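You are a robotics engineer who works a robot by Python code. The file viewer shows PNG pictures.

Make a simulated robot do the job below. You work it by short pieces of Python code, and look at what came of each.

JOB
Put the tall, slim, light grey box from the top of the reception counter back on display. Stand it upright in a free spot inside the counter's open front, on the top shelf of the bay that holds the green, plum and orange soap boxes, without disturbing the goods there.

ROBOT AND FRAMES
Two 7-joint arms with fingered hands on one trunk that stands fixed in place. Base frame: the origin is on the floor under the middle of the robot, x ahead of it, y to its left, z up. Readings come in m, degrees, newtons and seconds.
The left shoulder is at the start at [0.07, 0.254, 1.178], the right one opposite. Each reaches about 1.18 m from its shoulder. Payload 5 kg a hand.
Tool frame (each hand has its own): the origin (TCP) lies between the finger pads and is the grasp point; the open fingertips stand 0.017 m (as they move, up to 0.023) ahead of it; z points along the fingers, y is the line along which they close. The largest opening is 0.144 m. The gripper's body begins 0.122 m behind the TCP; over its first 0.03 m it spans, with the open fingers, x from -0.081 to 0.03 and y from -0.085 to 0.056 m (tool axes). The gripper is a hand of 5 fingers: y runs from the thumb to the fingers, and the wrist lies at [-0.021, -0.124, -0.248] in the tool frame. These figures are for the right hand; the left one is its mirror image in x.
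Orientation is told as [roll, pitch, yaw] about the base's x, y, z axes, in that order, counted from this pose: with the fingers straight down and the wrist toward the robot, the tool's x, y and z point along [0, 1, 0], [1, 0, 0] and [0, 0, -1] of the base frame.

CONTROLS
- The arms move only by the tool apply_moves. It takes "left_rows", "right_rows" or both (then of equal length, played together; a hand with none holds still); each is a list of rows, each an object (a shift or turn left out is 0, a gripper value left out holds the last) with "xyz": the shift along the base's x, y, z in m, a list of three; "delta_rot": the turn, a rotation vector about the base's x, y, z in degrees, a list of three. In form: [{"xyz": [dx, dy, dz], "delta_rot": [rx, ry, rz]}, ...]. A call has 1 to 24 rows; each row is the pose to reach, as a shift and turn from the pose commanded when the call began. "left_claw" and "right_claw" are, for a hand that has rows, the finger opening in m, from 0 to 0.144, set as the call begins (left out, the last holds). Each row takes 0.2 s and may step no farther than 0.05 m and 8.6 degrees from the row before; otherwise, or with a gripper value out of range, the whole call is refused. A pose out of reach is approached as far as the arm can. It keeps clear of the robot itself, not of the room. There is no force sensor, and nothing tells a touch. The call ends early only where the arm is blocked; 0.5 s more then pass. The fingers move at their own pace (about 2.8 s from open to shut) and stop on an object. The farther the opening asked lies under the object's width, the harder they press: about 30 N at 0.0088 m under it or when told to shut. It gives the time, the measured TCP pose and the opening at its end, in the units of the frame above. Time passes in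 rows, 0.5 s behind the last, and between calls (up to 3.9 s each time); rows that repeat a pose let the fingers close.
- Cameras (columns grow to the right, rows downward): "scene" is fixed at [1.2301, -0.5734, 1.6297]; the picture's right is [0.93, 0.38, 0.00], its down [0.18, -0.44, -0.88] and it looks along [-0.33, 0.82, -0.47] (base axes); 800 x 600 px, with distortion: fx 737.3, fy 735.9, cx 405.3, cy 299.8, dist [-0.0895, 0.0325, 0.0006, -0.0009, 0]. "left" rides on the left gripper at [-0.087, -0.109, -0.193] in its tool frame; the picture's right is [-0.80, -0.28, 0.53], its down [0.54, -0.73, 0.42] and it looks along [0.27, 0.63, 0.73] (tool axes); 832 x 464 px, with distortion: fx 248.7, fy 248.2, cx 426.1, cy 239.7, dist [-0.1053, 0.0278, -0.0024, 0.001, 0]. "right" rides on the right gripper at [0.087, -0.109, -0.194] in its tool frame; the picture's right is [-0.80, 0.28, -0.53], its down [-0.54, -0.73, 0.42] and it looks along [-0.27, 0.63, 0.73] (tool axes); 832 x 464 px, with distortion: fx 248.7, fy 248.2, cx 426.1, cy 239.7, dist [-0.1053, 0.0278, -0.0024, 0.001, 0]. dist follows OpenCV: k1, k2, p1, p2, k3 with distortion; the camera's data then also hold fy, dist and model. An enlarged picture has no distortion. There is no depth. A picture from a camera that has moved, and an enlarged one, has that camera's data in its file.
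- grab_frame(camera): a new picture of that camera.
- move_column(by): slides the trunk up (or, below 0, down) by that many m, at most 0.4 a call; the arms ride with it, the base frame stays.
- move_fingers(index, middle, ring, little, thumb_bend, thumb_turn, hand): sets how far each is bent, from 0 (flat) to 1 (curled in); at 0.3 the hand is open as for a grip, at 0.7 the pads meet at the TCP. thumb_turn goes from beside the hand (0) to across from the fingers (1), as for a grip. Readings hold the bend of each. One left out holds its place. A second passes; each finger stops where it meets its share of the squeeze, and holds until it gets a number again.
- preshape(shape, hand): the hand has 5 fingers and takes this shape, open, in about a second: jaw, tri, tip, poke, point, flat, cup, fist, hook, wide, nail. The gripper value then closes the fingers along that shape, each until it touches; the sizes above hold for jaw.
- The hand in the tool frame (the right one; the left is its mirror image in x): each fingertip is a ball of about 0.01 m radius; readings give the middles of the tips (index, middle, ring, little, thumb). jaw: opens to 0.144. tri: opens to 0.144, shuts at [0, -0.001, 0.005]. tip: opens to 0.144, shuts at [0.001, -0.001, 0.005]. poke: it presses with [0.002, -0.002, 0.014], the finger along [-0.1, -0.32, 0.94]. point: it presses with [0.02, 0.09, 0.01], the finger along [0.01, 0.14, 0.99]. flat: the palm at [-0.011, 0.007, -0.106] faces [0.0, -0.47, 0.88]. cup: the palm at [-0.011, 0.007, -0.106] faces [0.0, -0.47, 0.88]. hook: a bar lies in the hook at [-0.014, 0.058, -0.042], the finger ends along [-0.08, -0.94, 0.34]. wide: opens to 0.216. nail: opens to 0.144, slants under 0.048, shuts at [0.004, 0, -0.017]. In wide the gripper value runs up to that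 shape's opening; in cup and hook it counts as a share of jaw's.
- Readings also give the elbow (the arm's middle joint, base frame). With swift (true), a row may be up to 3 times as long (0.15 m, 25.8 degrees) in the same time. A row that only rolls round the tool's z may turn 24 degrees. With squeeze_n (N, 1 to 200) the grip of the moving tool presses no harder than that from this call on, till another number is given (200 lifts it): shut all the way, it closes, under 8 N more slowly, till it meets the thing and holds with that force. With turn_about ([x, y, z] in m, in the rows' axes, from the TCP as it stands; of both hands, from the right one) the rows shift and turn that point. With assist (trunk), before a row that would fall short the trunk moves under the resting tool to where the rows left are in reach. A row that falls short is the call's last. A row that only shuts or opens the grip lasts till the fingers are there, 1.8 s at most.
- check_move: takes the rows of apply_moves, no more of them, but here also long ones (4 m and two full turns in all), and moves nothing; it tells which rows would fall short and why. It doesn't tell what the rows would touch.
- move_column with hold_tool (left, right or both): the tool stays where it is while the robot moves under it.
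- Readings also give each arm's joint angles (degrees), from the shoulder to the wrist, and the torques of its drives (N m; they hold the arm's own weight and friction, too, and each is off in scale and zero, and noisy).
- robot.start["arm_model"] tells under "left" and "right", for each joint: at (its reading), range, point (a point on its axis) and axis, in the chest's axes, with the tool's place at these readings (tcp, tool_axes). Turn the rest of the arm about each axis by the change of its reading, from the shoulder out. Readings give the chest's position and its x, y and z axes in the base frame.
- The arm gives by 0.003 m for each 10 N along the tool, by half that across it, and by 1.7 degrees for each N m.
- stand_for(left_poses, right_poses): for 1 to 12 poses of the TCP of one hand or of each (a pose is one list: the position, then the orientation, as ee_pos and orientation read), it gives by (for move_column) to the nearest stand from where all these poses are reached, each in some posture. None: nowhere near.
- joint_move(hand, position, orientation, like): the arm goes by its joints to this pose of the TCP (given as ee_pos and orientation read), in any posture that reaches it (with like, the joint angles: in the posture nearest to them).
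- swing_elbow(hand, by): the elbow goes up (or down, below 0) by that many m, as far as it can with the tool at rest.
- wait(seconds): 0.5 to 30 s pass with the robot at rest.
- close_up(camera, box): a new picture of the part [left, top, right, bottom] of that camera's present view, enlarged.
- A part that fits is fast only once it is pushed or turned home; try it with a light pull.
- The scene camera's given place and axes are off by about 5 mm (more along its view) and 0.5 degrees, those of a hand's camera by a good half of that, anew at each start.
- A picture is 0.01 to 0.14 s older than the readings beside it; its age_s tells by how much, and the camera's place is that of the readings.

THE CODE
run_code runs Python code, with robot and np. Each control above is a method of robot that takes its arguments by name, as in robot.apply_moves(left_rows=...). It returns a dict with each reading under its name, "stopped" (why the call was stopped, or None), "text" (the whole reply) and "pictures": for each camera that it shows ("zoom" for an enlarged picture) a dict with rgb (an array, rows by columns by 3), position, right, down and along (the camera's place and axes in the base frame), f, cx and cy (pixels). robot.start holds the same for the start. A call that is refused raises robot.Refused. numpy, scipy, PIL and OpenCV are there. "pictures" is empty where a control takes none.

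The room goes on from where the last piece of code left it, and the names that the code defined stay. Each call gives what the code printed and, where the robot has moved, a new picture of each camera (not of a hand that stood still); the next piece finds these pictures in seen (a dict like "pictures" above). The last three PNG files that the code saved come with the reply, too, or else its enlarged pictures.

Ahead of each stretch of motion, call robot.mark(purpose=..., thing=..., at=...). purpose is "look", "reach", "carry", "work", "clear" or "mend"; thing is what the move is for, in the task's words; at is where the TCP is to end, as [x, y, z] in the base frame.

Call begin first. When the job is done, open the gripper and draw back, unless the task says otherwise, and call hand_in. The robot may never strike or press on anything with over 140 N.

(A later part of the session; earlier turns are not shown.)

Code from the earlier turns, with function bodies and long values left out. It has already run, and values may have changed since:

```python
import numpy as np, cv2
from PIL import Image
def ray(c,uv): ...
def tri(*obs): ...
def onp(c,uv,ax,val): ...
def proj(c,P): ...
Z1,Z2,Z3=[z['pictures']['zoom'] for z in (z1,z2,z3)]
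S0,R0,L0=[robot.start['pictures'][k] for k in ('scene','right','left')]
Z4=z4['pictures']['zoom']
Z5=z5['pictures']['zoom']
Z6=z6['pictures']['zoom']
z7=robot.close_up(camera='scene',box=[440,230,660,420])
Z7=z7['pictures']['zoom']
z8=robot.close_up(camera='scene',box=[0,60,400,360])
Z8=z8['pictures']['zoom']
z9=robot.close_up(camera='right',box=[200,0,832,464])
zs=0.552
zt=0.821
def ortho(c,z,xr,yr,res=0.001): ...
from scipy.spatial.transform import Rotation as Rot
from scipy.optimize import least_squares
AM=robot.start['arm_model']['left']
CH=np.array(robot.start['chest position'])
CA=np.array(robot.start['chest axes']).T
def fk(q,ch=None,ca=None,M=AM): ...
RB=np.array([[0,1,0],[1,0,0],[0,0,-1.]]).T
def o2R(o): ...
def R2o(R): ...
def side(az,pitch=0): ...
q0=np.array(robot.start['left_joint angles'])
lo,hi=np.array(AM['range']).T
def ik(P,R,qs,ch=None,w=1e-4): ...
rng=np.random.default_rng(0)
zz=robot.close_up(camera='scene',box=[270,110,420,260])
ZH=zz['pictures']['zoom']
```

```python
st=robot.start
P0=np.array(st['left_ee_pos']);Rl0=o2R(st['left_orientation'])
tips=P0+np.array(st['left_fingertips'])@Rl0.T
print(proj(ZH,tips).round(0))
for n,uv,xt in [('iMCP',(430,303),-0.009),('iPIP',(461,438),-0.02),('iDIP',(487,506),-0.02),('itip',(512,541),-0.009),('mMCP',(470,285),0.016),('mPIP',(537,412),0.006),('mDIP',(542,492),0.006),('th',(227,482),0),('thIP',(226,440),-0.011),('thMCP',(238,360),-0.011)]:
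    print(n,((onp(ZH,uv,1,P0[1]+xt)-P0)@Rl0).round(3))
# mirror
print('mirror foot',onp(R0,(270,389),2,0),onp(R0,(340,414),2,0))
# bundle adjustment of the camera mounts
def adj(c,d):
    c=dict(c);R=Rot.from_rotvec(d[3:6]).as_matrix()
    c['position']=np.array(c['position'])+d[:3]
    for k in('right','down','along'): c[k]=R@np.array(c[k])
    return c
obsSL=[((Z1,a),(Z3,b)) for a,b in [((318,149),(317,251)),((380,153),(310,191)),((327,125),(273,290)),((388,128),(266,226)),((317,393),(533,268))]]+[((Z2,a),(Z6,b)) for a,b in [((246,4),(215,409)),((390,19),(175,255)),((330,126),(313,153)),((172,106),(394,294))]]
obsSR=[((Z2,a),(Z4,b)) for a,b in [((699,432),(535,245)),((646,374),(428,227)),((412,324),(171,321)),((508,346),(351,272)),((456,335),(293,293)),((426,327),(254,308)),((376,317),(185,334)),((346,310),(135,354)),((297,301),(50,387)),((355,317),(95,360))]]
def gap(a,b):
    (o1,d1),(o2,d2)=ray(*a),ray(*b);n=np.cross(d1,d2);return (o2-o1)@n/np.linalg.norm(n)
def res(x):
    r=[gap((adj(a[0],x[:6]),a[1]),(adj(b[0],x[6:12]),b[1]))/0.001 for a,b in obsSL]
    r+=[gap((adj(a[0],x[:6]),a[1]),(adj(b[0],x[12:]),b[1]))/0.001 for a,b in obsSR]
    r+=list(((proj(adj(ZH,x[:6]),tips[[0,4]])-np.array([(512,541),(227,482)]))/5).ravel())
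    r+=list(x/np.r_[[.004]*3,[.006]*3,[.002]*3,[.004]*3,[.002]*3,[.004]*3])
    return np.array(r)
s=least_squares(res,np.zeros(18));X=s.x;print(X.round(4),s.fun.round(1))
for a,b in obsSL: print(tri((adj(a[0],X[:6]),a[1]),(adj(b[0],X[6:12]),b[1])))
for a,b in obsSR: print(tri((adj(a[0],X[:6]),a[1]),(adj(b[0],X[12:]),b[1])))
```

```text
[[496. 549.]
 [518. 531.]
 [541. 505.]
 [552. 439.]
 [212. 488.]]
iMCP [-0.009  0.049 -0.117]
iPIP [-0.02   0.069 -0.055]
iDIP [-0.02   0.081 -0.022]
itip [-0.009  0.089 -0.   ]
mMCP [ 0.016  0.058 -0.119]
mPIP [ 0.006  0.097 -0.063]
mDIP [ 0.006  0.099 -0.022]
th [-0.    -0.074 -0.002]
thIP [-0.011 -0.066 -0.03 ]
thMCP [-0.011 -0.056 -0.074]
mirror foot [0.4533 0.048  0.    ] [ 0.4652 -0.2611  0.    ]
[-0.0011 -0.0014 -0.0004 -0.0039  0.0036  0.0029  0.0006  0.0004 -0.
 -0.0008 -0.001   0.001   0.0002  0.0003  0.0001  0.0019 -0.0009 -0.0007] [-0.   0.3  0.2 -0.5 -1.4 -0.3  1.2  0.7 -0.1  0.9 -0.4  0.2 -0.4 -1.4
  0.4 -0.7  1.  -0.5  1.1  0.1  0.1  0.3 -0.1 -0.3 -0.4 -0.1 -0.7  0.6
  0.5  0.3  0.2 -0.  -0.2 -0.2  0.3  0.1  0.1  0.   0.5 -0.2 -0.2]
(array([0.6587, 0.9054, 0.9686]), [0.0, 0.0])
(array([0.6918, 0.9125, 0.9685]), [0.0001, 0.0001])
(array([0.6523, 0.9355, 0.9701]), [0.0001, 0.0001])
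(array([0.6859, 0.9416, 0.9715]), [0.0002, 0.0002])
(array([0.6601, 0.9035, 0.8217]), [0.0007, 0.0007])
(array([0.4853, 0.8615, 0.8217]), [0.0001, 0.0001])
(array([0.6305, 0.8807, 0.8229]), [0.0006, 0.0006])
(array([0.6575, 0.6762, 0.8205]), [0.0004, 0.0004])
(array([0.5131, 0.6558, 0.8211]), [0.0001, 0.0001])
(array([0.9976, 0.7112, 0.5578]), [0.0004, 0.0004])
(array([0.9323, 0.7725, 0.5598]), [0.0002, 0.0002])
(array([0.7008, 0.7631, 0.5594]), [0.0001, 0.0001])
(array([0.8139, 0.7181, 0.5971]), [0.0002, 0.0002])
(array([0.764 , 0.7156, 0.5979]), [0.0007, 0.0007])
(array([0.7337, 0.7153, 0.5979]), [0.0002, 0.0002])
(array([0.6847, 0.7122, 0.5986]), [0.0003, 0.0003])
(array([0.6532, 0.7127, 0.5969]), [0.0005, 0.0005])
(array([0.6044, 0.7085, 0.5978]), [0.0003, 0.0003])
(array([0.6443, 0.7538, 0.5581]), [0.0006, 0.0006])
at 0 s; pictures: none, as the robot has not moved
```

```python
from scipy.spatial.transform import Slerp
BOX=np.array([0.672,0.924,0.947])
Rg=side(11.5,5)
Ppre=BOX-0.085*Rg[:,2]+[0,0,0.005]
print(Ppre,R2o(Rg))
def rows_from(P0,R0,poses):
    return [{'xyz':[float(a) for a in (P-P0)],'delta_rot':[float(a) for a in Rot.from_matrix(R@R0.T).as_rotvec(degrees=True)]} for P,R in poses]
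def lerp(Pa,Ra,Pb,Rb,ts):
    sl=Slerp([0,1],Rot.from_matrix([Ra,Rb]));return [(Pa+(Pb-Pa)*t,sl(t).as_matrix()) for t in ts]
poses=lerp(P0,Rl0,Ppre,Rg,np.linspace(0,1,19)[1:])
r=robot.check_move(left_rows=rows_from(P0,Rl0,poses));print(r)
q=q0.copy()
for P,R in poses:
    q,e=ik(P,R,q,w=1e-3);print(q.round(0),fk(q)[2][3].round(2),fk(q)[2][5].round(2),round(e,4))
for like in ([20,20,50,100,10,-30,70],[45,7,75,100,25,-40,30]):
    qp,e=ik(Ppre,Rg,np.array(like,float));print('like',qp.round(0),e)
    for t in np.linspace(0,1,9):
        p,R,pts,_=fk(q0+(qp-q0)*t);print(round(t,2),p.round(2),pts[3].round(2),pts[5].round(2),R[:,2].round(2))
```

```text
[0.58902336 0.90711821 0.95940824] [-85.    0.  101.5]
{'stopped': None, 'text': 'every row is in reach\nleft fingertips at the last pose, as now bent (base frame): [[0.576, 0.986, 0.97], [0.575, 0.987, 0.945], [0.567, 0.986, 0.922], [0.54, 0.978, 0.903], [0.606, 0.825, 0.961]]', 'every row is in reach': '', 'left fingertips at the last pose, as now bent (base frame)': [[0.576, 0.986, 0.97], [0.575, 0.987, 0.945], [0.567, 0.986, 0.922], [0.54, 0.978, 0.903], [0.606, 0.825, 0.961]], 'pictures': {}}
[ 10.  62.  30. 112.  66. -95.  12.] [0.14 0.68 0.98] [0.45 0.66 1.28] 0.0
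[  8.  58.  35. 112.  63. -93.  13.] [0.13 0.66 0.95] [0.43 0.68 1.26] 0.0
[  6.  54.  39. 112.  61. -91.  14.] [0.13 0.64 0.92] [0.41 0.69 1.24] 0.0
[  5.  50.  43. 112.  59. -89.  16.] [0.12 0.63 0.9 ] [0.4  0.71 1.22] 0.0
[  5.  46.  46. 113.  57. -86.  17.] [0.12 0.61 0.88] [0.38 0.72 1.2 ] 0.0
[  4.  43.  49. 113.  54. -84.  19.] [0.12 0.59 0.85] [0.37 0.73 1.18] 0.0
[  4.  39.  51. 113.  52. -81.  21.] [0.12 0.57 0.84] [0.35 0.73 1.16] 0.0
[  5.  36.  53. 113.  50. -78.  23.] [0.12 0.55 0.82] [0.34 0.74 1.14] 0.0
[  6.  33.  55. 112.  48. -75.  25.] [0.13 0.53 0.8 ] [0.34 0.74 1.12] 0.0
[  7.  29.  56. 112.  46. -71.  27.] [0.14 0.51 0.79] [0.33 0.75 1.1 ] 0.0
[  8.  26.  58. 112.  43. -68.  29.] [0.15 0.49 0.78] [0.33 0.75 1.07] 0.0
[ 10.  23.  59. 111.  41. -65.  31.] [0.16 0.47 0.77] [0.33 0.75 1.05] 0.0
[ 12.  20.  60. 110.  38. -62.  34.] [0.18 0.45 0.76] [0.33 0.74 1.03] 0.0
[ 14.  18.  62. 109.  35. -58.  36.] [0.19 0.42 0.76] [0.33 0.74 1.02] 0.0
[ 17.  15.  63. 109.  32. -55.  39.] [0.21 0.4  0.76] [0.34 0.74 1.  ] 0.0
[ 20.  12.  65. 107.  29. -52.  41.] [0.24 0.39 0.76] [0.35 0.74 0.98] 0.0
[ 23.  10.  67. 106.  26. -49.  44.] [0.26 0.37 0.76] [0.36 0.74 0.97] 0.0
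[ 27.   8.  69. 105.  22. -45.  47.] [0.29 0.35 0.77] [0.37 0.74 0.96] 0.0
like [ 11.  16.  57. 105.  16. -39.  73.] 1.3184972315601288e-08
0.0 [0.59 0.62 1.05] [0.14 0.69 1.01] [0.46 0.64 1.3 ] [ 0.  0. -1.]
0.12 [0.63 0.63 1.06] [0.15 0.67 0.97] [0.45 0.66 1.28] [ 0.21 -0.13 -0.97]
0.25 [0.66 0.66 1.07] [0.16 0.64 0.93] [0.45 0.68 1.25] [ 0.41 -0.21 -0.89]
0.38 [0.68 0.7  1.08] [0.16 0.61 0.89] [0.44 0.7  1.21] [ 0.6  -0.25 -0.76]
0.5 [0.69 0.74 1.08] [0.17 0.58 0.85] [0.43 0.72 1.17] [ 0.75 -0.24 -0.61]
0.62 [0.68 0.79 1.07] [0.17 0.54 0.82] [0.41 0.73 1.13] [ 0.87 -0.17 -0.46]
0.75 [0.66 0.84 1.04] [0.17 0.5  0.79] [0.4  0.74 1.07] [ 0.95 -0.07 -0.31]
0.88 [0.63 0.88 1.01] [0.18 0.46 0.77] [0.39 0.74 1.02] [ 0.98  0.06 -0.19]
1.0 [0.59 0.91 0.96] [0.18 0.41 0.75] [0.37 0.74 0.96] [ 0.98  0.2  -0.09]
like [ 39.   5.  78. 105.  24. -50.  31.] 1.121144897139708e-08
0.0 [0.59 0.62 1.05] [0.14 0.69 1.01] [0.46 0.64 1.3 ] [ 0.  0. -1.]
0.12 [0.63 0.64 1.1 ] [0.16 0.66 0.97] [0.44 0.67 1.3 ] [ 0.27 -0.11 -0.96]
0.25 [0.65 0.67 1.14] [0.19 0.63 0.92] [0.41 0.7  1.29] [ 0.51 -0.18 -0.84]
0.38 [0.65 0.72 1.17] [0.22 0.59 0.89] [0.39 0.73 1.26] [ 0.71 -0.21 -0.68]
0.5 [0.64 0.78 1.18] [0.25 0.55 0.86] [0.37 0.75 1.22] [ 0.85 -0.19 -0.5 ]
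0.62 [0.63 0.83 1.16] [0.28 0.5  0.84] [0.36 0.77 1.16] [ 0.94 -0.12 -0.33]
0.75 [0.61 0.87 1.12] [0.31 0.44 0.82] [0.35 0.77 1.1 ] [ 0.98 -0.02 -0.2 ]
0.88 [0.6  0.9  1.05] [0.34 0.39 0.82] [0.36 0.76 1.03] [ 0.99  0.09 -0.11]
1.0 [0.59 0.91 0.96] [0.37 0.33 0.82] [0.37 0.74 0.96] [ 0.98  0.2  -0.09]
at 0 s; pictures: scene
```

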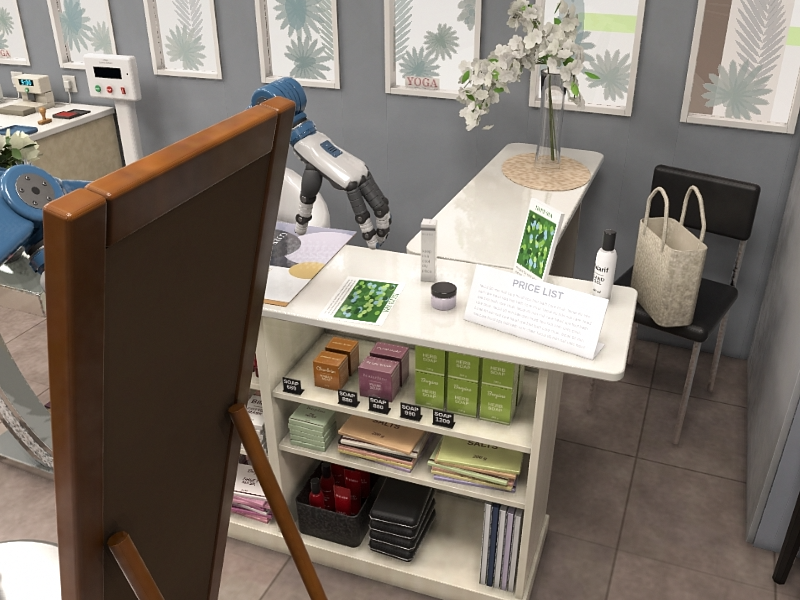

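```python
def dcounter(p):
    # distance to the counter as a solid block (front at the top's edge)
    ye=0.634+0.044*(p[...,0]-0.1)
    dy=np.maximum(ye-p[...,1],0);dz=np.maximum(p[...,2]-0.822,0);return np.hypot(dy,dz)
def armclear(q,ch=None):
    p,R,pts,ax=fk(q,ch);t=np.linspace(0,1,15)[:,None]
    return [round(float(dcounter(pts[a]+(pts[b]-pts[a])*t).min()),3) for a,b in((2,3),(3,4),(4,5),(5,6))]
def offline(p,a,b):
    t=np.clip((p-a)@(b-a)/((b-a)@(b-a)),0,1);return np.linalg.norm(p-a-t*(b-a))
for like in ([39,5,78,105,24,-50,31],[50,2,88,105,24,-55,15],[60,3,98,105,24,-58,0]):
    qp,e=ik(Ppre,Rg,np.array(like,float));print('like',qp.round(0),e)
    for t in np.linspace(0,1,9):
        q=q0+(qp-q0)*t;p,R,pts,_=fk(q);print(round(t,2),p.round(2),pts[3].round(2),armclear(q),round(offline(p,P0,Ppre),3))
```

```text
like [ 39.   5.  78. 105.  24. -50.  31.] 4.17755564001493e-09
0.0 [0.59 0.62 1.05] [0.14 0.69 1.01] [0.191, 0.191, 0.279, 0.435] 0.008
0.12 [0.63 0.64 1.1 ] [0.16 0.66 0.97] [0.143, 0.143, 0.245, 0.446] 0.064
0.25 [0.65 0.67 1.14] [0.19 0.63 0.92] [0.101, 0.101, 0.21, 0.444] 0.119
0.38 [0.65 0.72 1.17] [0.22 0.59 0.89] [0.08, 0.08, 0.175, 0.427] 0.159
0.5 [0.64 0.78 1.18] [0.25 0.55 0.86] [0.1, 0.095, 0.14, 0.393] 0.179
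0.62 [0.63 0.83 1.16] [0.28 0.5  0.84] [0.145, 0.107, 0.114, 0.342] 0.174
0.75 [0.61 0.87 1.12] [0.31 0.44 0.82] [0.2, 0.11, 0.11, 0.279] 0.142
0.88 [0.6  0.9  1.05] [0.34 0.39 0.82] [0.258, 0.137, 0.11, 0.209] 0.083
1.0 [0.59 0.91 0.96] [0.37 0.33 0.82] [0.32, 0.184, 0.093, 0.134] 0.0
like [ 51.   3.  87. 105.  24. -56.  16.] 1.6611391446731106e-09
0.0 [0.59 0.62 1.05] [0.14 0.69 1.01] [0.191, 0.191, 0.279, 0.435] 0.008
0.12 [0.62 0.64 1.12] [0.17 0.66 0.97] [0.145, 0.145, 0.251, 0.461] 0.08
0.25 [0.63 0.69 1.18] [0.2  0.63 0.93] [0.106, 0.106, 0.221, 0.468] 0.149
0.38 [0.63 0.75 1.21] [0.24 0.59 0.9 ] [0.09, 0.09, 0.189, 0.454] 0.199
0.5 [0.61 0.81 1.22] [0.28 0.54 0.87] [0.111, 0.109, 0.159, 0.417] 0.222
0.62 [0.59 0.86 1.2 ] [0.32 0.49 0.86] [0.157, 0.126, 0.136, 0.357] 0.214
0.75 [0.58 0.9  1.14] [0.36 0.44 0.86] [0.213, 0.133, 0.133, 0.286] 0.173
0.88 [0.57 0.92 1.06] [0.4  0.38 0.87] [0.275, 0.158, 0.134, 0.211] 0.099
1.0 [0.59 0.91 0.96] [0.43 0.31 0.88] [0.341, 0.206, 0.114, 0.134] 0.0
like [ 62.   3.  97. 105.  22. -61.   2.] 5.411956560342466e-09
0.0 [0.59 0.62 1.05] [0.14 0.69 1.01] [0.191, 0.191, 0.279, 0.435] 0.008
0.12 [0.62 0.65 1.14] [0.17 0.66 0.97] [0.148, 0.148, 0.258, 0.476] 0.099
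0.25 [0.62 0.71 1.21] [0.21 0.63 0.94] [0.114, 0.114, 0.233, 0.492] 0.182
0.38 [0.6  0.77 1.25] [0.26 0.59 0.91] [0.102, 0.102, 0.207, 0.48] 0.242
0.5 [0.57 0.84 1.26] [0.31 0.55 0.9 ] [0.123, 0.122, 0.18, 0.434] 0.269
0.62 [0.54 0.9  1.23] [0.36 0.5  0.89] [0.167, 0.147, 0.16, 0.367] 0.256
0.75 [0.53 0.93 1.16] [0.4  0.44 0.9 ] [0.224, 0.157, 0.157, 0.289] 0.204
0.88 [0.55 0.94 1.06] [0.45 0.38 0.93] [0.289, 0.181, 0.159, 0.21] 0.115
1.0 [0.59 0.91 0.96] [0.48 0.32 0.96] [0.36, 0.229, 0.133, 0.134] 0.0
at 0 s; pictures: none, as the robot has not moved
```

```python
out=[]
for back,up,pit in [(0.085,0.005,5),(0.085,0.04,12),(0.07,0.07,18),(0.06,0.10,25),(0.04,0.10,25),(0.03,0.13,30)]:
    Rw=side(11.5,pit);Pw=BOX-back*side(11.5)[:,2]+[0,0,up]
    for like in ([39,5,78,105,24,-50,31],[50,2,88,105,24,-55,15],[60,3,98,105,24,-58,0],[70,5,105,100,24,-62,-10],[80,10,112,100,24,-65,-20]):
        qp,e=ik(Pw,Rw,np.array(like,float))
        cl=[];dv=[]
        for t in np.linspace(0,1,21):
            q=q0+(qp-q0)*t;p,R,pts,_=fk(q);cl.append(armclear(q));dv.append(offline(p,P0,Pw))
        print(back,up,pit,qp.round(0),fk(qp)[2][3].round(2),np.min(cl,0),round(max(dv),3))
```

```text
0.085 0.005 5 [ 38.   4.  78. 104.  25. -50.  30.] [0.36 0.32 0.82] [0.08  0.08  0.088 0.127] 0.181
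0.085 0.005 5 [ 50.   3.  88. 104.  24. -55.  15.] [0.43 0.31 0.88] [0.09  0.09  0.108 0.127] 0.224
0.085 0.005 5 [ 62.   3.  97. 104.  23. -60.   2.] [0.48 0.32 0.95] [0.101 0.101 0.127 0.127] 0.27
0.085 0.005 5 [ 71.   5. 104. 104.  21. -64.  -9.] [0.5  0.33 1.02] [0.112 0.112 0.13  0.127] 0.31
0.085 0.005 5 [ 81.   8. 112. 104.  17. -68. -20.] [0.52 0.35 1.09] [0.126 0.126 0.13  0.127] 0.359
0.085 0.04 12 [ 42.   7.  75. 107.  12. -58.  34.] [0.39 0.34 0.84] [0.084 0.084 0.126 0.187] 0.174
0.085 0.04 12 [ 54.   4.  84. 107.  11. -61.  18.] [0.45 0.32 0.91] [0.095 0.095 0.151 0.187] 0.217
0.085 0.04 12 [ 66.   4.  93. 107.   9. -63.   5.] [0.49 0.32 0.99] [0.106 0.106 0.178 0.187] 0.263
0.085 0.04 12 [ 75.   5.  99. 107.   8. -65.  -6.] [0.52 0.33 1.05] [0.116 0.116 0.196 0.187] 0.302
0.085 0.04 12 [ 84.   7. 106. 107.   6. -66. -17.] [0.53 0.34 1.12] [0.129 0.129 0.196 0.187] 0.345
0.07 0.07 18 [ 46.   9.  71. 107.   2. -64.  35.] [0.41 0.36 0.87] [0.089 0.089 0.144 0.238] 0.163
0.07 0.07 18 [ 58.   6.  80. 107.  -0. -64.  20.] [0.47 0.34 0.94] [0.1   0.1   0.171 0.238] 0.206
0.07 0.07 18 [ 70.   5.  88. 107.  -2. -64.   6.] [0.51 0.33 1.02] [0.111 0.111 0.198 0.238] 0.252
0.07 0.07 18 [ 79.   5.  95. 107.  -4. -63.  -5.] [0.52 0.33 1.09] [0.121 0.121 0.219 0.238] 0.292
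0.07 0.07 18 [ 88.   6. 102. 107.  -6. -63. -16.] [0.53 0.34 1.16] [0.132 0.132 0.242 0.238] 0.335
0.06 0.1 25 [ 49.  12.  66. 106.  -7. -71.  37.] [0.42 0.38 0.89] [0.095 0.095 0.163 0.292] 0.144
0.06 0.1 25 [ 62.   8.  75. 106. -11. -68.  22.] [0.48 0.35 0.97] [0.105 0.105 0.19  0.292] 0.186
0.06 0.1 25 [ 73.   5.  83. 106. -15. -65.   9.] [0.52 0.33 1.05] [0.116 0.116 0.215 0.292] 0.232
0.06 0.1 25 [ 83.   5.  90. 106. -17. -63.  -2.] [0.53 0.33 1.12] [0.125 0.125 0.234 0.292] 0.271
0.06 0.1 25 [ 92.   5.  97. 106. -18. -59. -13.] [0.53 0.33 1.19] [0.135 0.135 0.254 0.292] 0.316
0.04 0.1 25 [ 50.  12.  65. 104.  -9. -68.  38.] [0.43 0.38 0.9 ] [0.096 0.096 0.165 0.292] 0.143
0.04 0.1 25 [ 63.   7.  74. 104. -13. -66.  23.] [0.48 0.35 0.97] [0.106 0.106 0.191 0.292] 0.186
0.04 0.1 25 [ 74.   5.  83. 104. -16. -63.   9.] [0.52 0.33 1.06] [0.117 0.117 0.216 0.292] 0.234
0.04 0.1 25 [ 83.   5.  90. 104. -18. -60.  -2.] [0.53 0.33 1.12] [0.126 0.126 0.234 0.292] 0.275
0.04 0.1 25 [ 93.   5.  98. 104. -19. -57. -13.] [0.53 0.33 1.2 ] [0.136 0.136 0.254 0.292] 0.323
0.03 0.13 30 [ 53.  15.  60. 102. -15. -73.  39.] [0.44 0.4  0.92] [0.103 0.103 0.183 0.339] 0.121
0.03 0.13 30 [ 65.   9.  69. 102. -21. -69.  25.] [0.49 0.36 1.  ] [0.111 0.111 0.205 0.339] 0.161
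0.03 0.13 30 [ 77.   6.  78. 102. -25. -64.  13.] [0.52 0.34 1.08] [0.12  0.12  0.226 0.339] 0.206
0.03 0.13 30 [ 86.   5.  86. 102. -28. -60.   3.] [0.53 0.33 1.14] [0.128 0.128 0.242 0.339] 0.246
0.03 0.13 30 [ 96.   5.  94. 102. -30. -55.  -8.] [0.53 0.33 1.22] [0.138 0.138 0.26  0.339] 0.296
at 0 s; pictures: none, as the robot has not moved
```

```python
Rw=side(11.5,25);Pw=BOX-0.085*side(11.5)[:,2]+[0,0,0.10]
qp,e=ik(Pw,Rw,np.array([61,8,76,108,-9,-70,22.]));print(qp.round(1),e)
robot.mark(purpose='reach',thing='tall, slim, light grey box',at=[float(a) for a in BOX])
r=robot.joint_move(hand='left',position=[float(a) for a in Pw],orientation=[float(a) for a in R2o(Rw)],like=[float(a) for a in qp])
print(r['text'])
```

```text
[ 60.7   7.9  75.4 109.3 -10.1 -71.1  21.5] 1.5799605188748047e-09
time_s: 6.5
left_ee_pos: [0.59, 0.9064, 1.0466]
left_orientation: [-64.8, -0.2, 101.3]
left_finger_gap: 0.1439
left_shape: jaw
left_bend: [0.3, 0.3, 0.3, 0.3, 0.3, 0.97]
left_fingertips: [[-0.0094, 0.0808, 0.0053], [0.0155, 0.0814, 0.0057], [0.0392, 0.0832, 0.0005], [0.0611, 0.0803, -0.0263], [0.0002, -0.0829, 0.0033]]
left_joint angles: [72.1, 5.8, 83.0, 110.0, -13.2, -69.4, 8.1]
left_joint torques: [44.92, 6.51, -17.92, 7.42, 2.48, 1.94, -0.03]
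left_elbow: [0.5119, 0.3368, 1.0379]
right_ee_pos: [0.6003, 0.0364, 1.0619]
right_orientation: [-0.2, 0.1, 0.0]
right_finger_gap: 0.1437
right_shape: jaw
right_bend: [0.3, 0.3, 0.3, 0.3, 0.3, 0.97]
right_fingertips: [[0.0086, 0.0815, 0.0045], [-0.0165, 0.0817, 0.0059], [-0.0391, 0.082, -0.0002], [-0.0612, 0.0805, -0.0263], [-0.0007, -0.0836, 0.0026]]
right_joint angles: [95.9, 23.8, -77.1, 121.9, -115.0, 103.9, -88.2]
right_joint torques: [38.91, 3.32, 17.56, -4.39, -2.6, -0.31, -0.18]
right_elbow: [0.5099, -0.4099, 1.2321]
trunk travel left (down, up): [-0.275, 0.665]
chest position: [0.0068, 0.0023, 1.1775]
chest axes: [[1.0, 0.0, -0.0055], [0.0, 1.0, -0.0019], [0.0055, 0.0019, 1.0]]
at 7 s; pictures: scene, left
```

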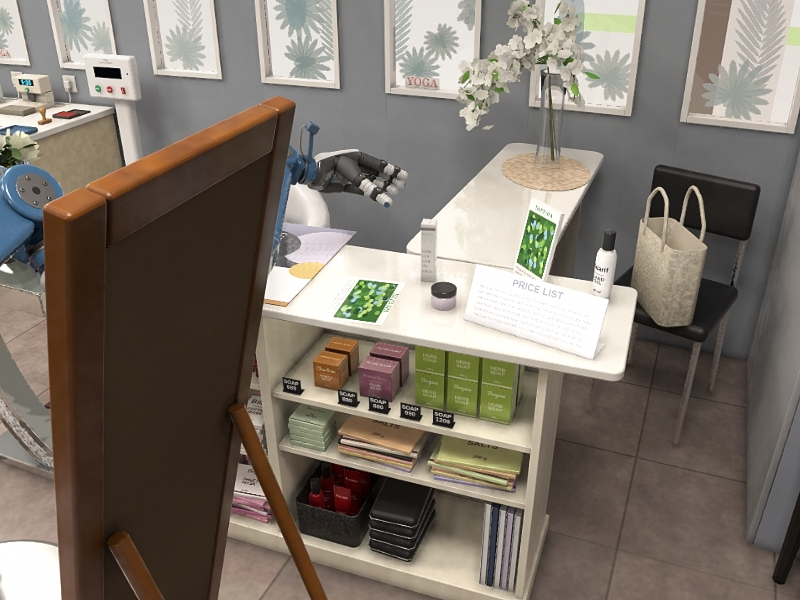

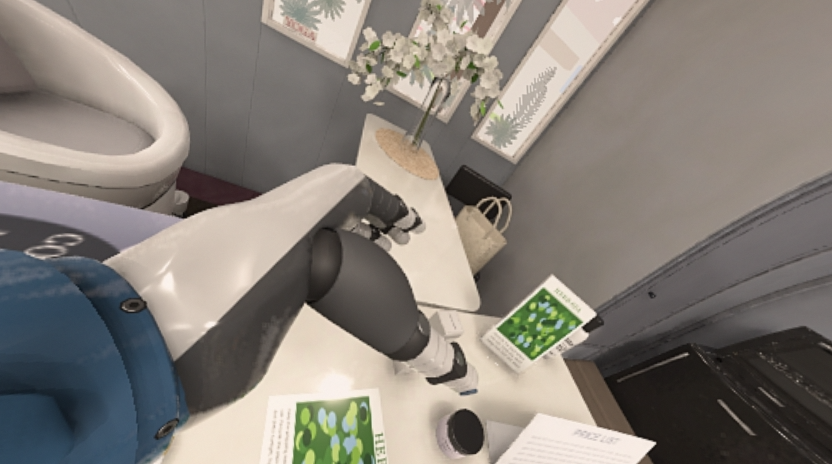

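```python
st1=r
ZA=robot.close_up(camera='left',box=[370,280,510,400])['pictures']['zoom']
ZB=robot.close_up(camera='scene',box=[270,105,430,225])['pictures']['zoom']
top=np.array([[0.6587,0.9054,0.9686],[0.6918,0.9125,0.9685],[0.6859,0.9416,0.9715],[0.6523,0.9355,0.9701],[0.6601,0.9035,0.8217],[0.653,0.935,0.8217]])
print(proj(ZA,top).round(0));print({k:v for k,v in ZB.items() if k!='rgb'}); print(ZA['position'],proj(adj(ZB,X[:6]),ZA['position']))
```

```text
[[438. 217.]
 [509. 209.]
 [483. 131.]
 [411. 133.]
 [260. 373.]
 [243. 296.]]
{'position': array([ 1.2301, -0.5734,  1.6297]), 'right': array([0.9265, 0.3764, 0.    ]), 'down': array([ 0.1787, -0.4398, -0.8801]), 'along': array([-0.3313,  0.8154, -0.4747]), 'f': 3637.3, 'cx': 674.9, 'cy': 971.7, 'age_s': 0.041}
[0.4737 0.7722 1.208 ] [[237.19944285 127.17189058]]
at 7 s; pictures: 016_zoom.png, 017_zoom.png
```

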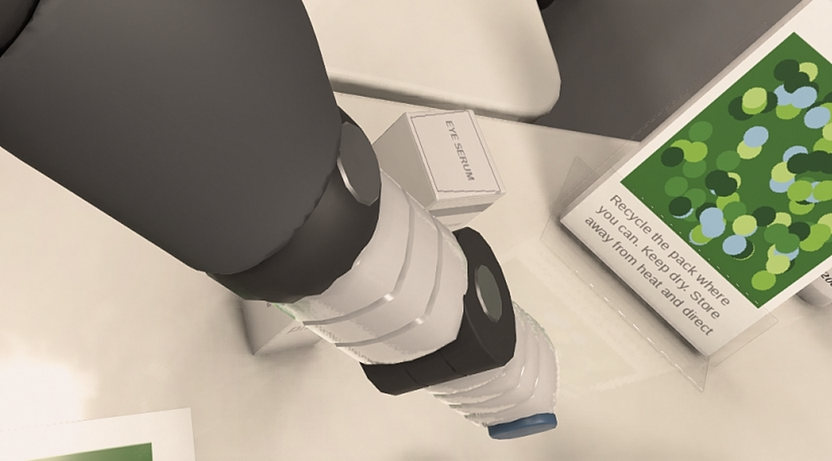

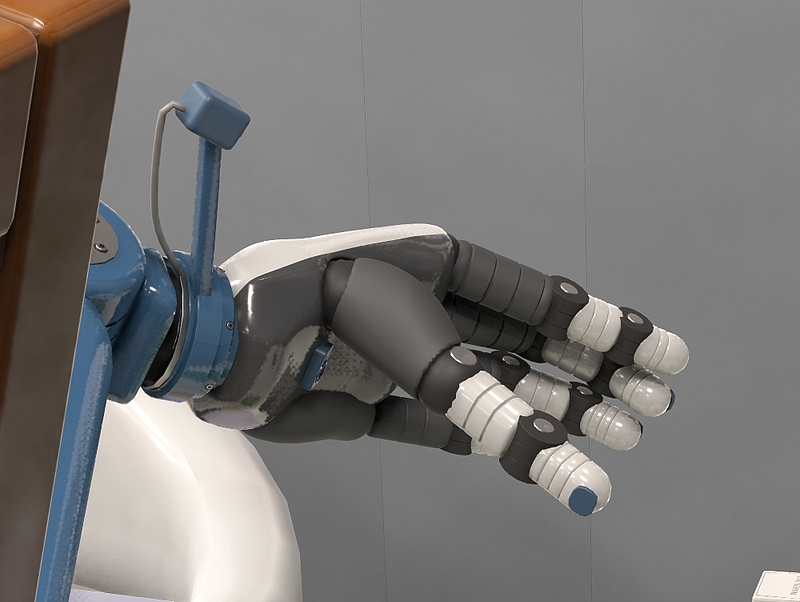

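```python
def adjc(c,d):
    # mount error, given in the camera's own axes
    B=np.stack([c['right'],c['down'],c['along']],1)
    return adj(c,np.r_[B@d[:3],B@d[3:6]])
OBS={}   # name -> list of (camera kind, pose id, picture, uv)
def add(n,kind,pid,c,uv): OBS.setdefault(n,[]).append((kind,pid,c,np.array(uv,float)))
names=['bFL','bFR','bBL','bBR','bFLb','l1','l2','l3','l4']
for n,(a,b) in zip(names,obsSL): add(n,'s',None,*a);add(n,'l',0,*b)
for n,(a,b) in zip(['shFR','gBR','gBL','t12R','t12L','t99R','t99L','t88R','t88L','plumBR'],obsSR): add(n,'s',None,*a);add(n,'r',None,*b)
for n,uv in zip(['bFL','bFR','bBR','bBL','bFLb','l2'],[(438,199),(505,191),(474,110),(406,113),(254,355),(190,408)]): add(n,'l',1,ZA,uv)
KNOWN=[(ZH,tips[0],(512,541),5),(ZH,tips[4],(227,482),5)]
def tipsof(st): return np.array(st['left_ee_pos'])+np.array(st['left_fingertips'])@o2R(st['left_orientation']).T
t1=tipsof(st1);print(proj(adj(ZB,X[:6]),t1).round(0))
def BA(verbose=True):
    global CAL
    ns=list(OBS);npose=1+max(p for o in OBS.values() for k,p,c,u in o if p is not None)
    p0=np.array([tri(*[(c,u) for k,p,c,u in OBS[n]])[0] for n in ns]);n0=18+6*npose
    def cam(x,k,p,c):
        if k=='s': return adjc(c,x[:6])
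        if k=='r': return adjc(c,x[12:18])
        return adjc(c,x[6:12]+x[18+6*p:24+6*p])
    sig=np.r_[.003,.003,.006,[.006]*3,([.002]*3+[.004]*3)*2,([.0005]*3+[.002]*3)*npose]
    def f(x):
        P=x[n0:].reshape(-1,3);r=[x[:n0]/sig]
        for i,n in enumerate(ns):
            for k,p,c,u in OBS[n]: r.append((proj(cam(x,k,p,c),P[i])[0]-u)/1.5)
        for c,Pk,u,sg in KNOWN: r.append((proj(cam(x,'s',None,c),Pk)[0]-u)/sg)
        return np.concatenate(r)
    s=least_squares(f,np.r_[np.zeros(n0),p0.ravel()],loss='soft_l1',f_scale=2,x_scale=0.002)
    CAL=s.x[:n0];PT=dict(zip(ns,s.x[n0:].reshape(-1,3)))
    if verbose:
        print(CAL.round(4),'rms',np.sqrt(np.mean(s.fun**2)).round(2))
        for n in ns: print(n,PT[n].round(4),[np.abs(proj(cam(s.x,k,p,c),PT[n])[0]-u).max().round(1) for k,p,c,u in OBS[n]])
    return PT
PT=BA()
```

```text
[[668. 353.]
 [648. 396.]
 [620. 430.]
 [552. 444.]
 [585. 489.]]
[-0.0006  0.0005 -0.0026 -0.0022 -0.0053  0.003  -0.0017  0.0018  0.0004
 -0.003   0.0001 -0.001  -0.0001 -0.0004 -0.0002  0.0009 -0.0008  0.0015
 -0.0001 -0.     -0.     -0.0005 -0.0004 -0.0001 -0.      0.0001  0.0001
 -0.0002  0.0005 -0.0002] rms 0.37
bFL [0.6574 0.9089 0.9682] [np.float64(0.9), np.float64(2.3), np.float64(1.7)]
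bFR [0.6904 0.9169 0.9672] [np.float64(0.2), np.float64(0.8), np.float64(0.5)]
bBL [0.6506 0.9409 0.9684] [np.float64(0.3), np.float64(0.5), np.float64(0.4)]
bBR [0.684  0.9483 0.9688] [np.float64(0.6), np.float64(2.3), np.float64(1.2)]
bFLb [0.6578 0.9086 0.8189] [np.float64(0.3), np.float64(1.5), np.float64(0.8)]
l1 [0.4824 0.8668 0.819 ] [np.float64(0.0), np.float64(0.0)]
l2 [0.6279 0.8868 0.8195] [np.float64(0.8), np.float64(0.6), np.float64(0.4)]
l3 [0.6557 0.6801 0.8183] [np.float64(0.4), np.float64(0.6)]
l4 [0.5106 0.6593 0.8189] [np.float64(0.2), np.float64(0.2)]
shFR [0.9978 0.712  0.5573] [np.float64(0.4), np.float64(0.5)]
gBR [0.9324 0.7737 0.5589] [np.float64(0.2), np.float64(0.2)]
gBL [0.7006 0.7638 0.5588] [np.float64(0.1), np.float64(0.1)]
t12R [0.8138 0.7191 0.5964] [np.float64(0.2), np.float64(0.2)]
t12L [0.7637 0.7169 0.597 ] [np.float64(0.7), np.float64(0.7)]
t99R [0.7335 0.716  0.5974] [np.float64(0.2), np.float64(0.2)]
t99L [0.6843 0.7132 0.598 ] [np.float64(0.3), np.float64(0.3)]
t88R [0.6529 0.713  0.5965] [np.float64(0.6), np.float64(0.5)]
t88L [0.6039 0.7093 0.5973] [np.float64(0.3), np.float64(0.2)]
plumBR [0.644  0.7541 0.5577] [np.float64(0.6), np.float64(0.6)]
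at 7 s; pictures: none, as the robot has not moved
```

```python
SC=lambda c: adjc(c,CAL[:6]); LC=lambda c: adjc(c,CAL[6:12])
zs=0.558
th=np.radians(2.4);O=onp(SC(Z5),(140,459),2,zs);EU=np.array([np.cos(th),np.sin(th),0]);EV=np.array([-np.sin(th),np.cos(th),0])
def loc(p): p=np.array(p);return np.stack([(p-O)@EU,(p-O)@EV,p[...,2]-zs],-1).round(4)
def glob(u,v,h): return O+u*EU+v*EV+[0,0,h]
print('O',O)
for n,c,uv in [('shelf BL',Z5,(397,163)),('shelf FR',Z2,(699,432)),('amber FL',Z5,(349,431)),('amber FR',Z5,(478,452)),('amber BR',Z5,(519,397)),('amber2 BR',Z5,(571,328)),('660 FL',Z5,(188,458)),('660 FR',Z5,(278,475)),('660 BR',Z5,(298,449)),('880 FL',Z5,(464,518)),('880 FR',Z5,(560,538)),('plum FL',Z5,(573,479)),('plum FR',Z5,(733,512)),('green BL',Z2,(412,324))]:
    print(n,loc(onp(SC(c),uv,2,zs)))
def onv(c,uv,v):
    o,d=ray(c,uv);t=(v-(o-O)@EV)/(d@EV);return o+t*d
print('amber top',loc(onv(SC(Z5),(341,306),0.057)),loc(onv(SC(Z5),(466,332),0.06)))
print('plum top',loc(onv(SC(Z5),(568,336),0.057)))
print('tag top',loc(onv(SC(Z5),(189,385),0.016)),loc(onv(SC(Z5),(280,399),0.016)))
for uv in [(100,45),(400,97),(780,168)]: print('top edge',loc(onp(SC(Z5),uv,2,0.819)))
for uv in [(100,85),(400,140),(780,213)]: print('under edge',loc(onv(SC(Z5),uv,-0.047)))
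print('partition',loc(onv(SC(Z5),(88,90),-0.005)),loc(onv(SC(Z5),(135,440),-0.005)),loc(onv(SC(Z5),(80,440),-0.005)))
robot.close_up(camera='scene',box=[255,300,345,410]);
```

```text
O [0.3509 0.6845 0.558 ]
shelf BL [-0.0025  0.3025  0.    ]
shelf FR [6.477e-01 2.000e-04 0.000e+00]
amber FL [0.0877 0.0566 0.    ]
amber FR [0.1566 0.0617 0.    ]
amber BR [0.1566 0.1126 0.    ]
amber2 BR [0.1567 0.1801 0.    ]
660 FL [0.0222 0.0088 0.    ]
660 FR [0.0712 0.0108 0.    ]
660 BR [0.0705 0.034  0.    ]
880 FL [0.1728 0.0093 0.    ]
880 FR [0.2233 0.0101 0.    ]
plum FL [0.2104 0.0565 0.    ]
plum FR [0.2946 0.0575 0.    ]
green BL [0.3523 0.0659 0.    ]
amber top [0.0885 0.057  0.075 ] [0.1547 0.06   0.0724]
plum top [0.2107 0.057  0.0844]
tag top [0.0226 0.016  0.0394] [0.0731 0.016  0.0426]
top edge [ 0.0268 -0.0371  0.261 ]
top edge [ 0.1759 -0.0347  0.261 ]
top edge [ 0.3556 -0.0358  0.261 ]
under edge [ 0.0308 -0.047   0.2462]
under edge [ 0.1809 -0.047   0.2467]
under edge [ 0.3595 -0.047   0.2457]
partition [-0.0028 -0.005   0.2144] [ 0.0015 -0.005   0.0152] [-0.0302 -0.005   0.0077]
at 7 s; pictures: 018_zoom.png
```

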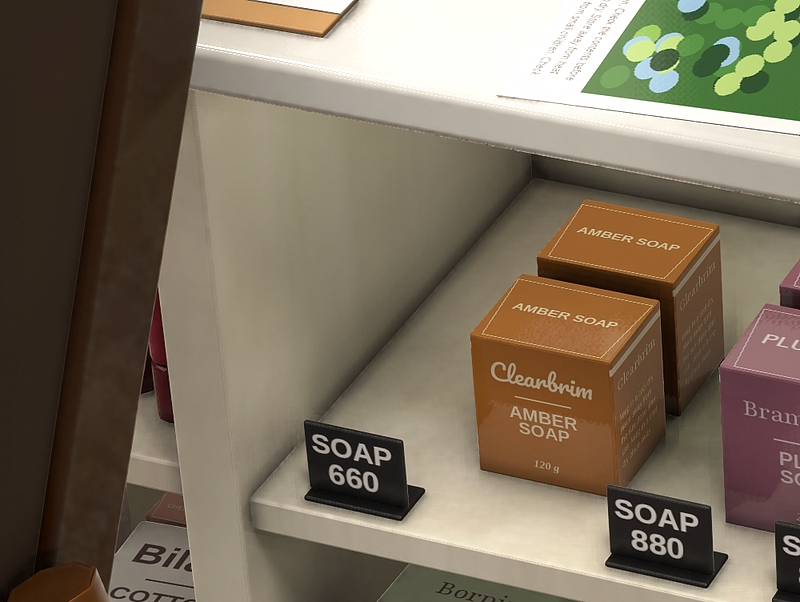

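```python
def pose(r): return np.array(r['left_ee_pos']),o2R(r['left_orientation'])
CMD=[Pw.copy(),Rw.copy()]
def go(poses,**kw):
    global last
    last=robot.apply_moves(left_rows=rows_from(CMD[0],CMD[1],poses),**kw)
    CMD[0],CMD[1]=np.array(poses[-1][0]),poses[-1][1]
    print({k:last[k] for k in last if k.startswith('left') or k in('stopped','time_s','chest position','right_ee_pos')})
    P,R=pose(last);print('err',(P-CMD[0]).round(4),Rot.from_matrix(R@CMD[1].T).as_rotvec(degrees=True).round(2))
    return last
def ease(n): t=np.linspace(0,1,n+1)[1:];return 0.5*t+0.5*(3*t**2-2*t**3)
BC=np.array([0.6706,0.9288,0.947]);Rg=side(12.4,3)
Pg=BC-0.005*side(12.4)[:,2]
ctrl=np.array([Pg[0]-0.06,Pg[1]-0.013,Pg[2]+0.012])
sl=Slerp([0,1],Rot.from_matrix([Rw,Rg]))
poses=[((1-t)**2*Pw+2*t*(1-t)*ctrl+t*t*Pg,sl(min(1,t*1.1)).as_matrix()) for t in ease(9)]
c=robot.check_move(left_rows=rows_from(Pw,Rw,poses));print(c['text'])
robot.mark(purpose='reach',thing='tall, slim, light grey box',at=[float(a) for a in Pg])
r=go(poses,left_claw=0.07)
ZC=robot.close_up(camera='left',box=[340,190,540,380])['pictures']['zoom']
ZD=robot.close_up(camera='scene',box=[320,180,480,300])['pictures']['zoom']
```

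```text
every row is in reach
left fingertips at the last pose, as now bent (base frame): [[0.654, 1.008, 0.956], [0.653, 1.009, 0.931], [0.646, 1.008, 0.908], [0.619, 0.999, 0.887], [0.686, 0.847, 0.947]]
{'stopped': None, 'time_s': 8.8, 'left_ee_pos': [0.6655, 0.9289, 0.9457], 'left_orientation': [-86.8, 0.0, 102.5], 'left_finger_gap': 0.0691, 'left_shape': 'jaw', 'left_bend': [0.51, 0.51, 0.5, 0.51, 0.5, 1.0], 'left_fingertips': [[-0.0082, 0.0454, 0.0048], [0.0152, 0.0445, 0.0047], [0.0388, 0.0446, 0.0002], [0.0599, 0.049, -0.017], [0.0002, -0.0467, 0.0041]], 'left_joint angles': [61.9, 3.7, 93.8, 94.1, 24.8, -49.2, 0.6], 'left_joint torques': [47.21, 8.12, -17.83, 11.1, 2.2, 0.45, -0.11], 'left_elbow': [0.4783, 0.3202, 0.9557], 'right_ee_pos': [0.6004, 0.0364, 1.0619], "left joints allow a turn about the tool's z of": [190.0, -210.0], 'chest position': [0.007, 0.0023, 1.1776]}
err [-0.0002  0.0012 -0.0013] [-0.04  0.2   0.1 ]
at 9 s; pictures: scene, left, 021_zoom.png, 022_zoom.png
```

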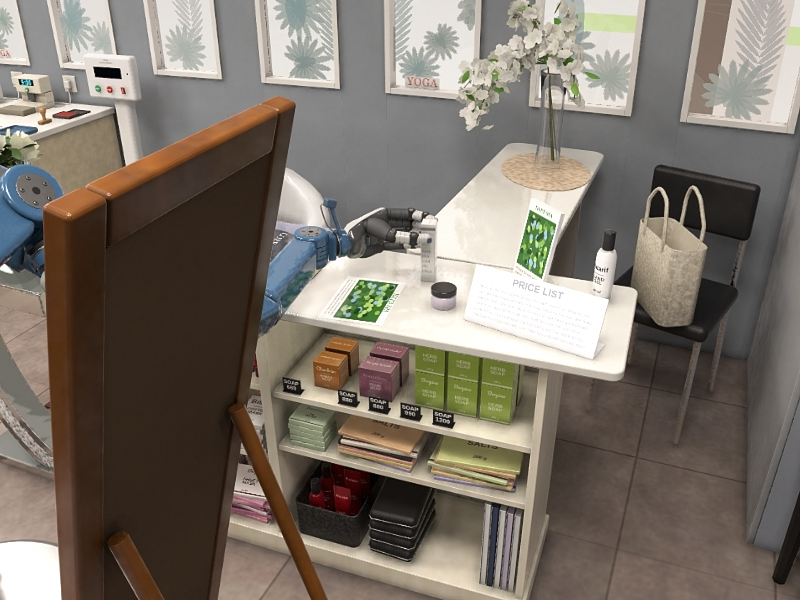

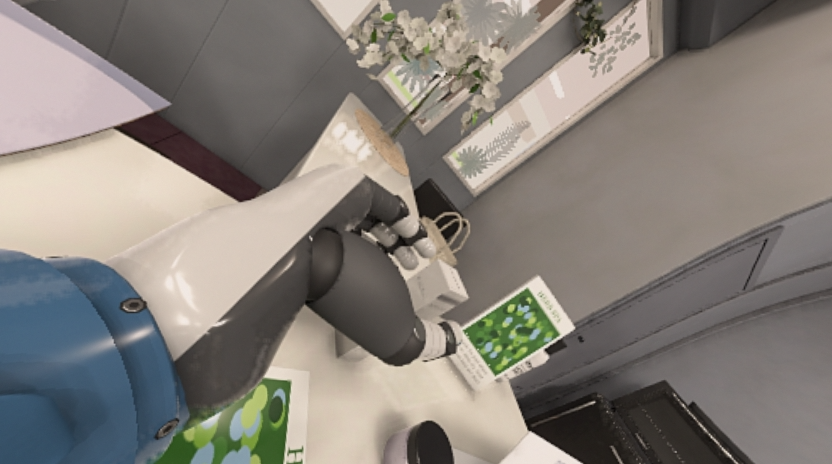

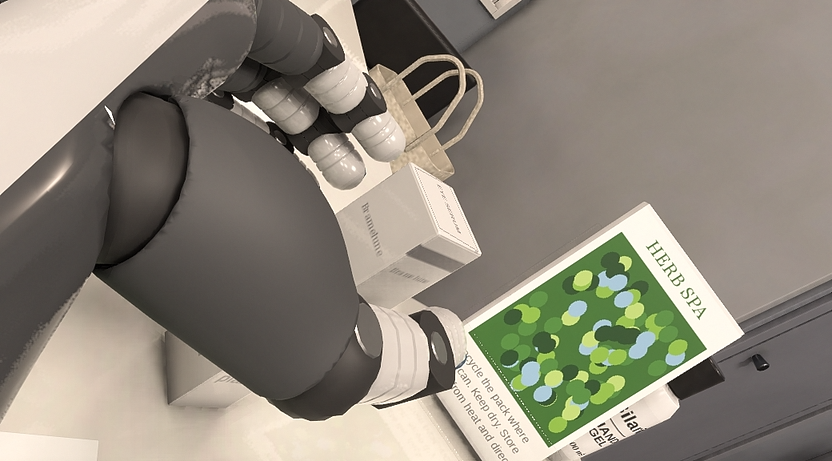

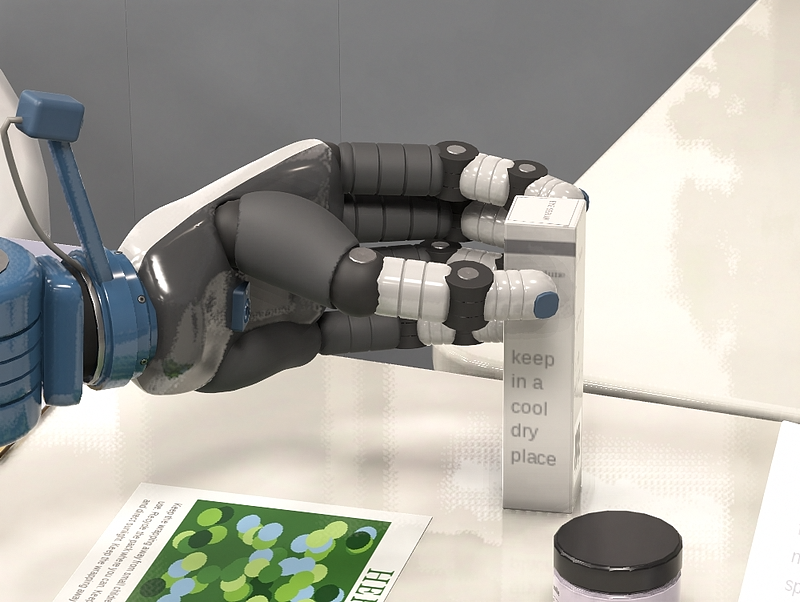

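```python
st2=r
for n,uv in zip(['bFL','bFR','bBR','bBL','bFLb'],[(437,233),(481,254),(453,188),(410,163),(168,404)]): add(n,'l',2,ZC,uv)
t2=tipsof(st2);print(proj(SC(ZD),t2).round(0),proj(LC(ZC),t2).round(0))
PT=BA(False);print(CAL.round(4))
P,R=pose(st2)
for n in ['bFL','bFR','bBR','bBL','bFLb']: print(n,PT[n].round(4),((PT[n]-P)@R).round(4))
```

```text
[[560. 203.]
 [556. 248.]
 [544. 291.]
 [508. 323.]
 [530. 294.]] [[386. 142.]
 [347. 170.]
 [302. 192.]
 [243. 195.]
 [440. 346.]]
[-0.0006  0.0004 -0.0018 -0.0024 -0.0055  0.0028 -0.0015  0.0023  0.0009
 -0.003  -0.0002 -0.0005 -0.0001 -0.0004 -0.0002  0.0009 -0.0008  0.0014
 -0.0001 -0.     -0.0001 -0.0006 -0.0003 -0.0001 -0.0001  0.0001  0.
  0.     -0.0001  0.0002  0.0001  0.0001  0.0001 -0.0001  0.0004 -0.0002]
bFL [0.6571 0.909  0.9677] [-0.0213 -0.0176 -0.0137]
bFR [0.69   0.9164 0.9675] [-0.0229 -0.0175  0.02  ]
bBR [0.6837 0.9482 0.9685] [-0.024   0.0149  0.0206]
bBL [0.6503 0.9408 0.9681] [-0.0217  0.0149 -0.0135]
bFLb [0.6574 0.9087 0.8185] [ 0.1277 -0.018  -0.0052]
at 9 s; pictures: none, as the robot has not moved
```

```python
r=go([(CMD[0].copy(),CMD[1].copy())],left_claw=0.026,squeeze_n=15)
st3=r
ZE=robot.close_up(camera='left',box=[340,190,540,380])['pictures']['zoom']
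ZF=robot.close_up(camera='scene',box=[320,180,480,300])['pictures']['zoom']
```

```text
{'stopped': None, 'time_s': 10.5, 'left_ee_pos': [0.6652, 0.929, 0.9458], 'left_orientation': [-86.7, -0.1, 102.6], 'left_finger_gap': 0.0308, 'left_shape': 'jaw', 'left_bend': [0.62, 0.62, 0.63, 0.65, 0.61, 1.0], 'left_fingertips': [[-0.0091, 0.024, 0.0055], [0.0161, 0.0236, 0.0048], [0.039, 0.0227, -0.0003], [0.0611, 0.0229, -0.0172], [-0.0014, -0.0255, 0.0041]], 'left_joint angles': [61.9, 3.7, 93.8, 94.1, 24.7, -49.1, 0.5], 'left_joint torques': [44.31, 9.94, -17.55, 10.39, 2.29, 0.41, -0.01], 'left_elbow': [0.4783, 0.3202, 0.9557], 'right_ee_pos': [0.6003, 0.0365, 1.0619], "left joints allow a turn about the tool's z of": [190.0, -210.0], 'chest position': [0.0069, 0.0024, 1.1776]}
err [-0.0005  0.0013 -0.0012] [0.03 0.31 0.2 ]
at 10 s; pictures: scene, left, 025_zoom.png, 026_zoom.png
```

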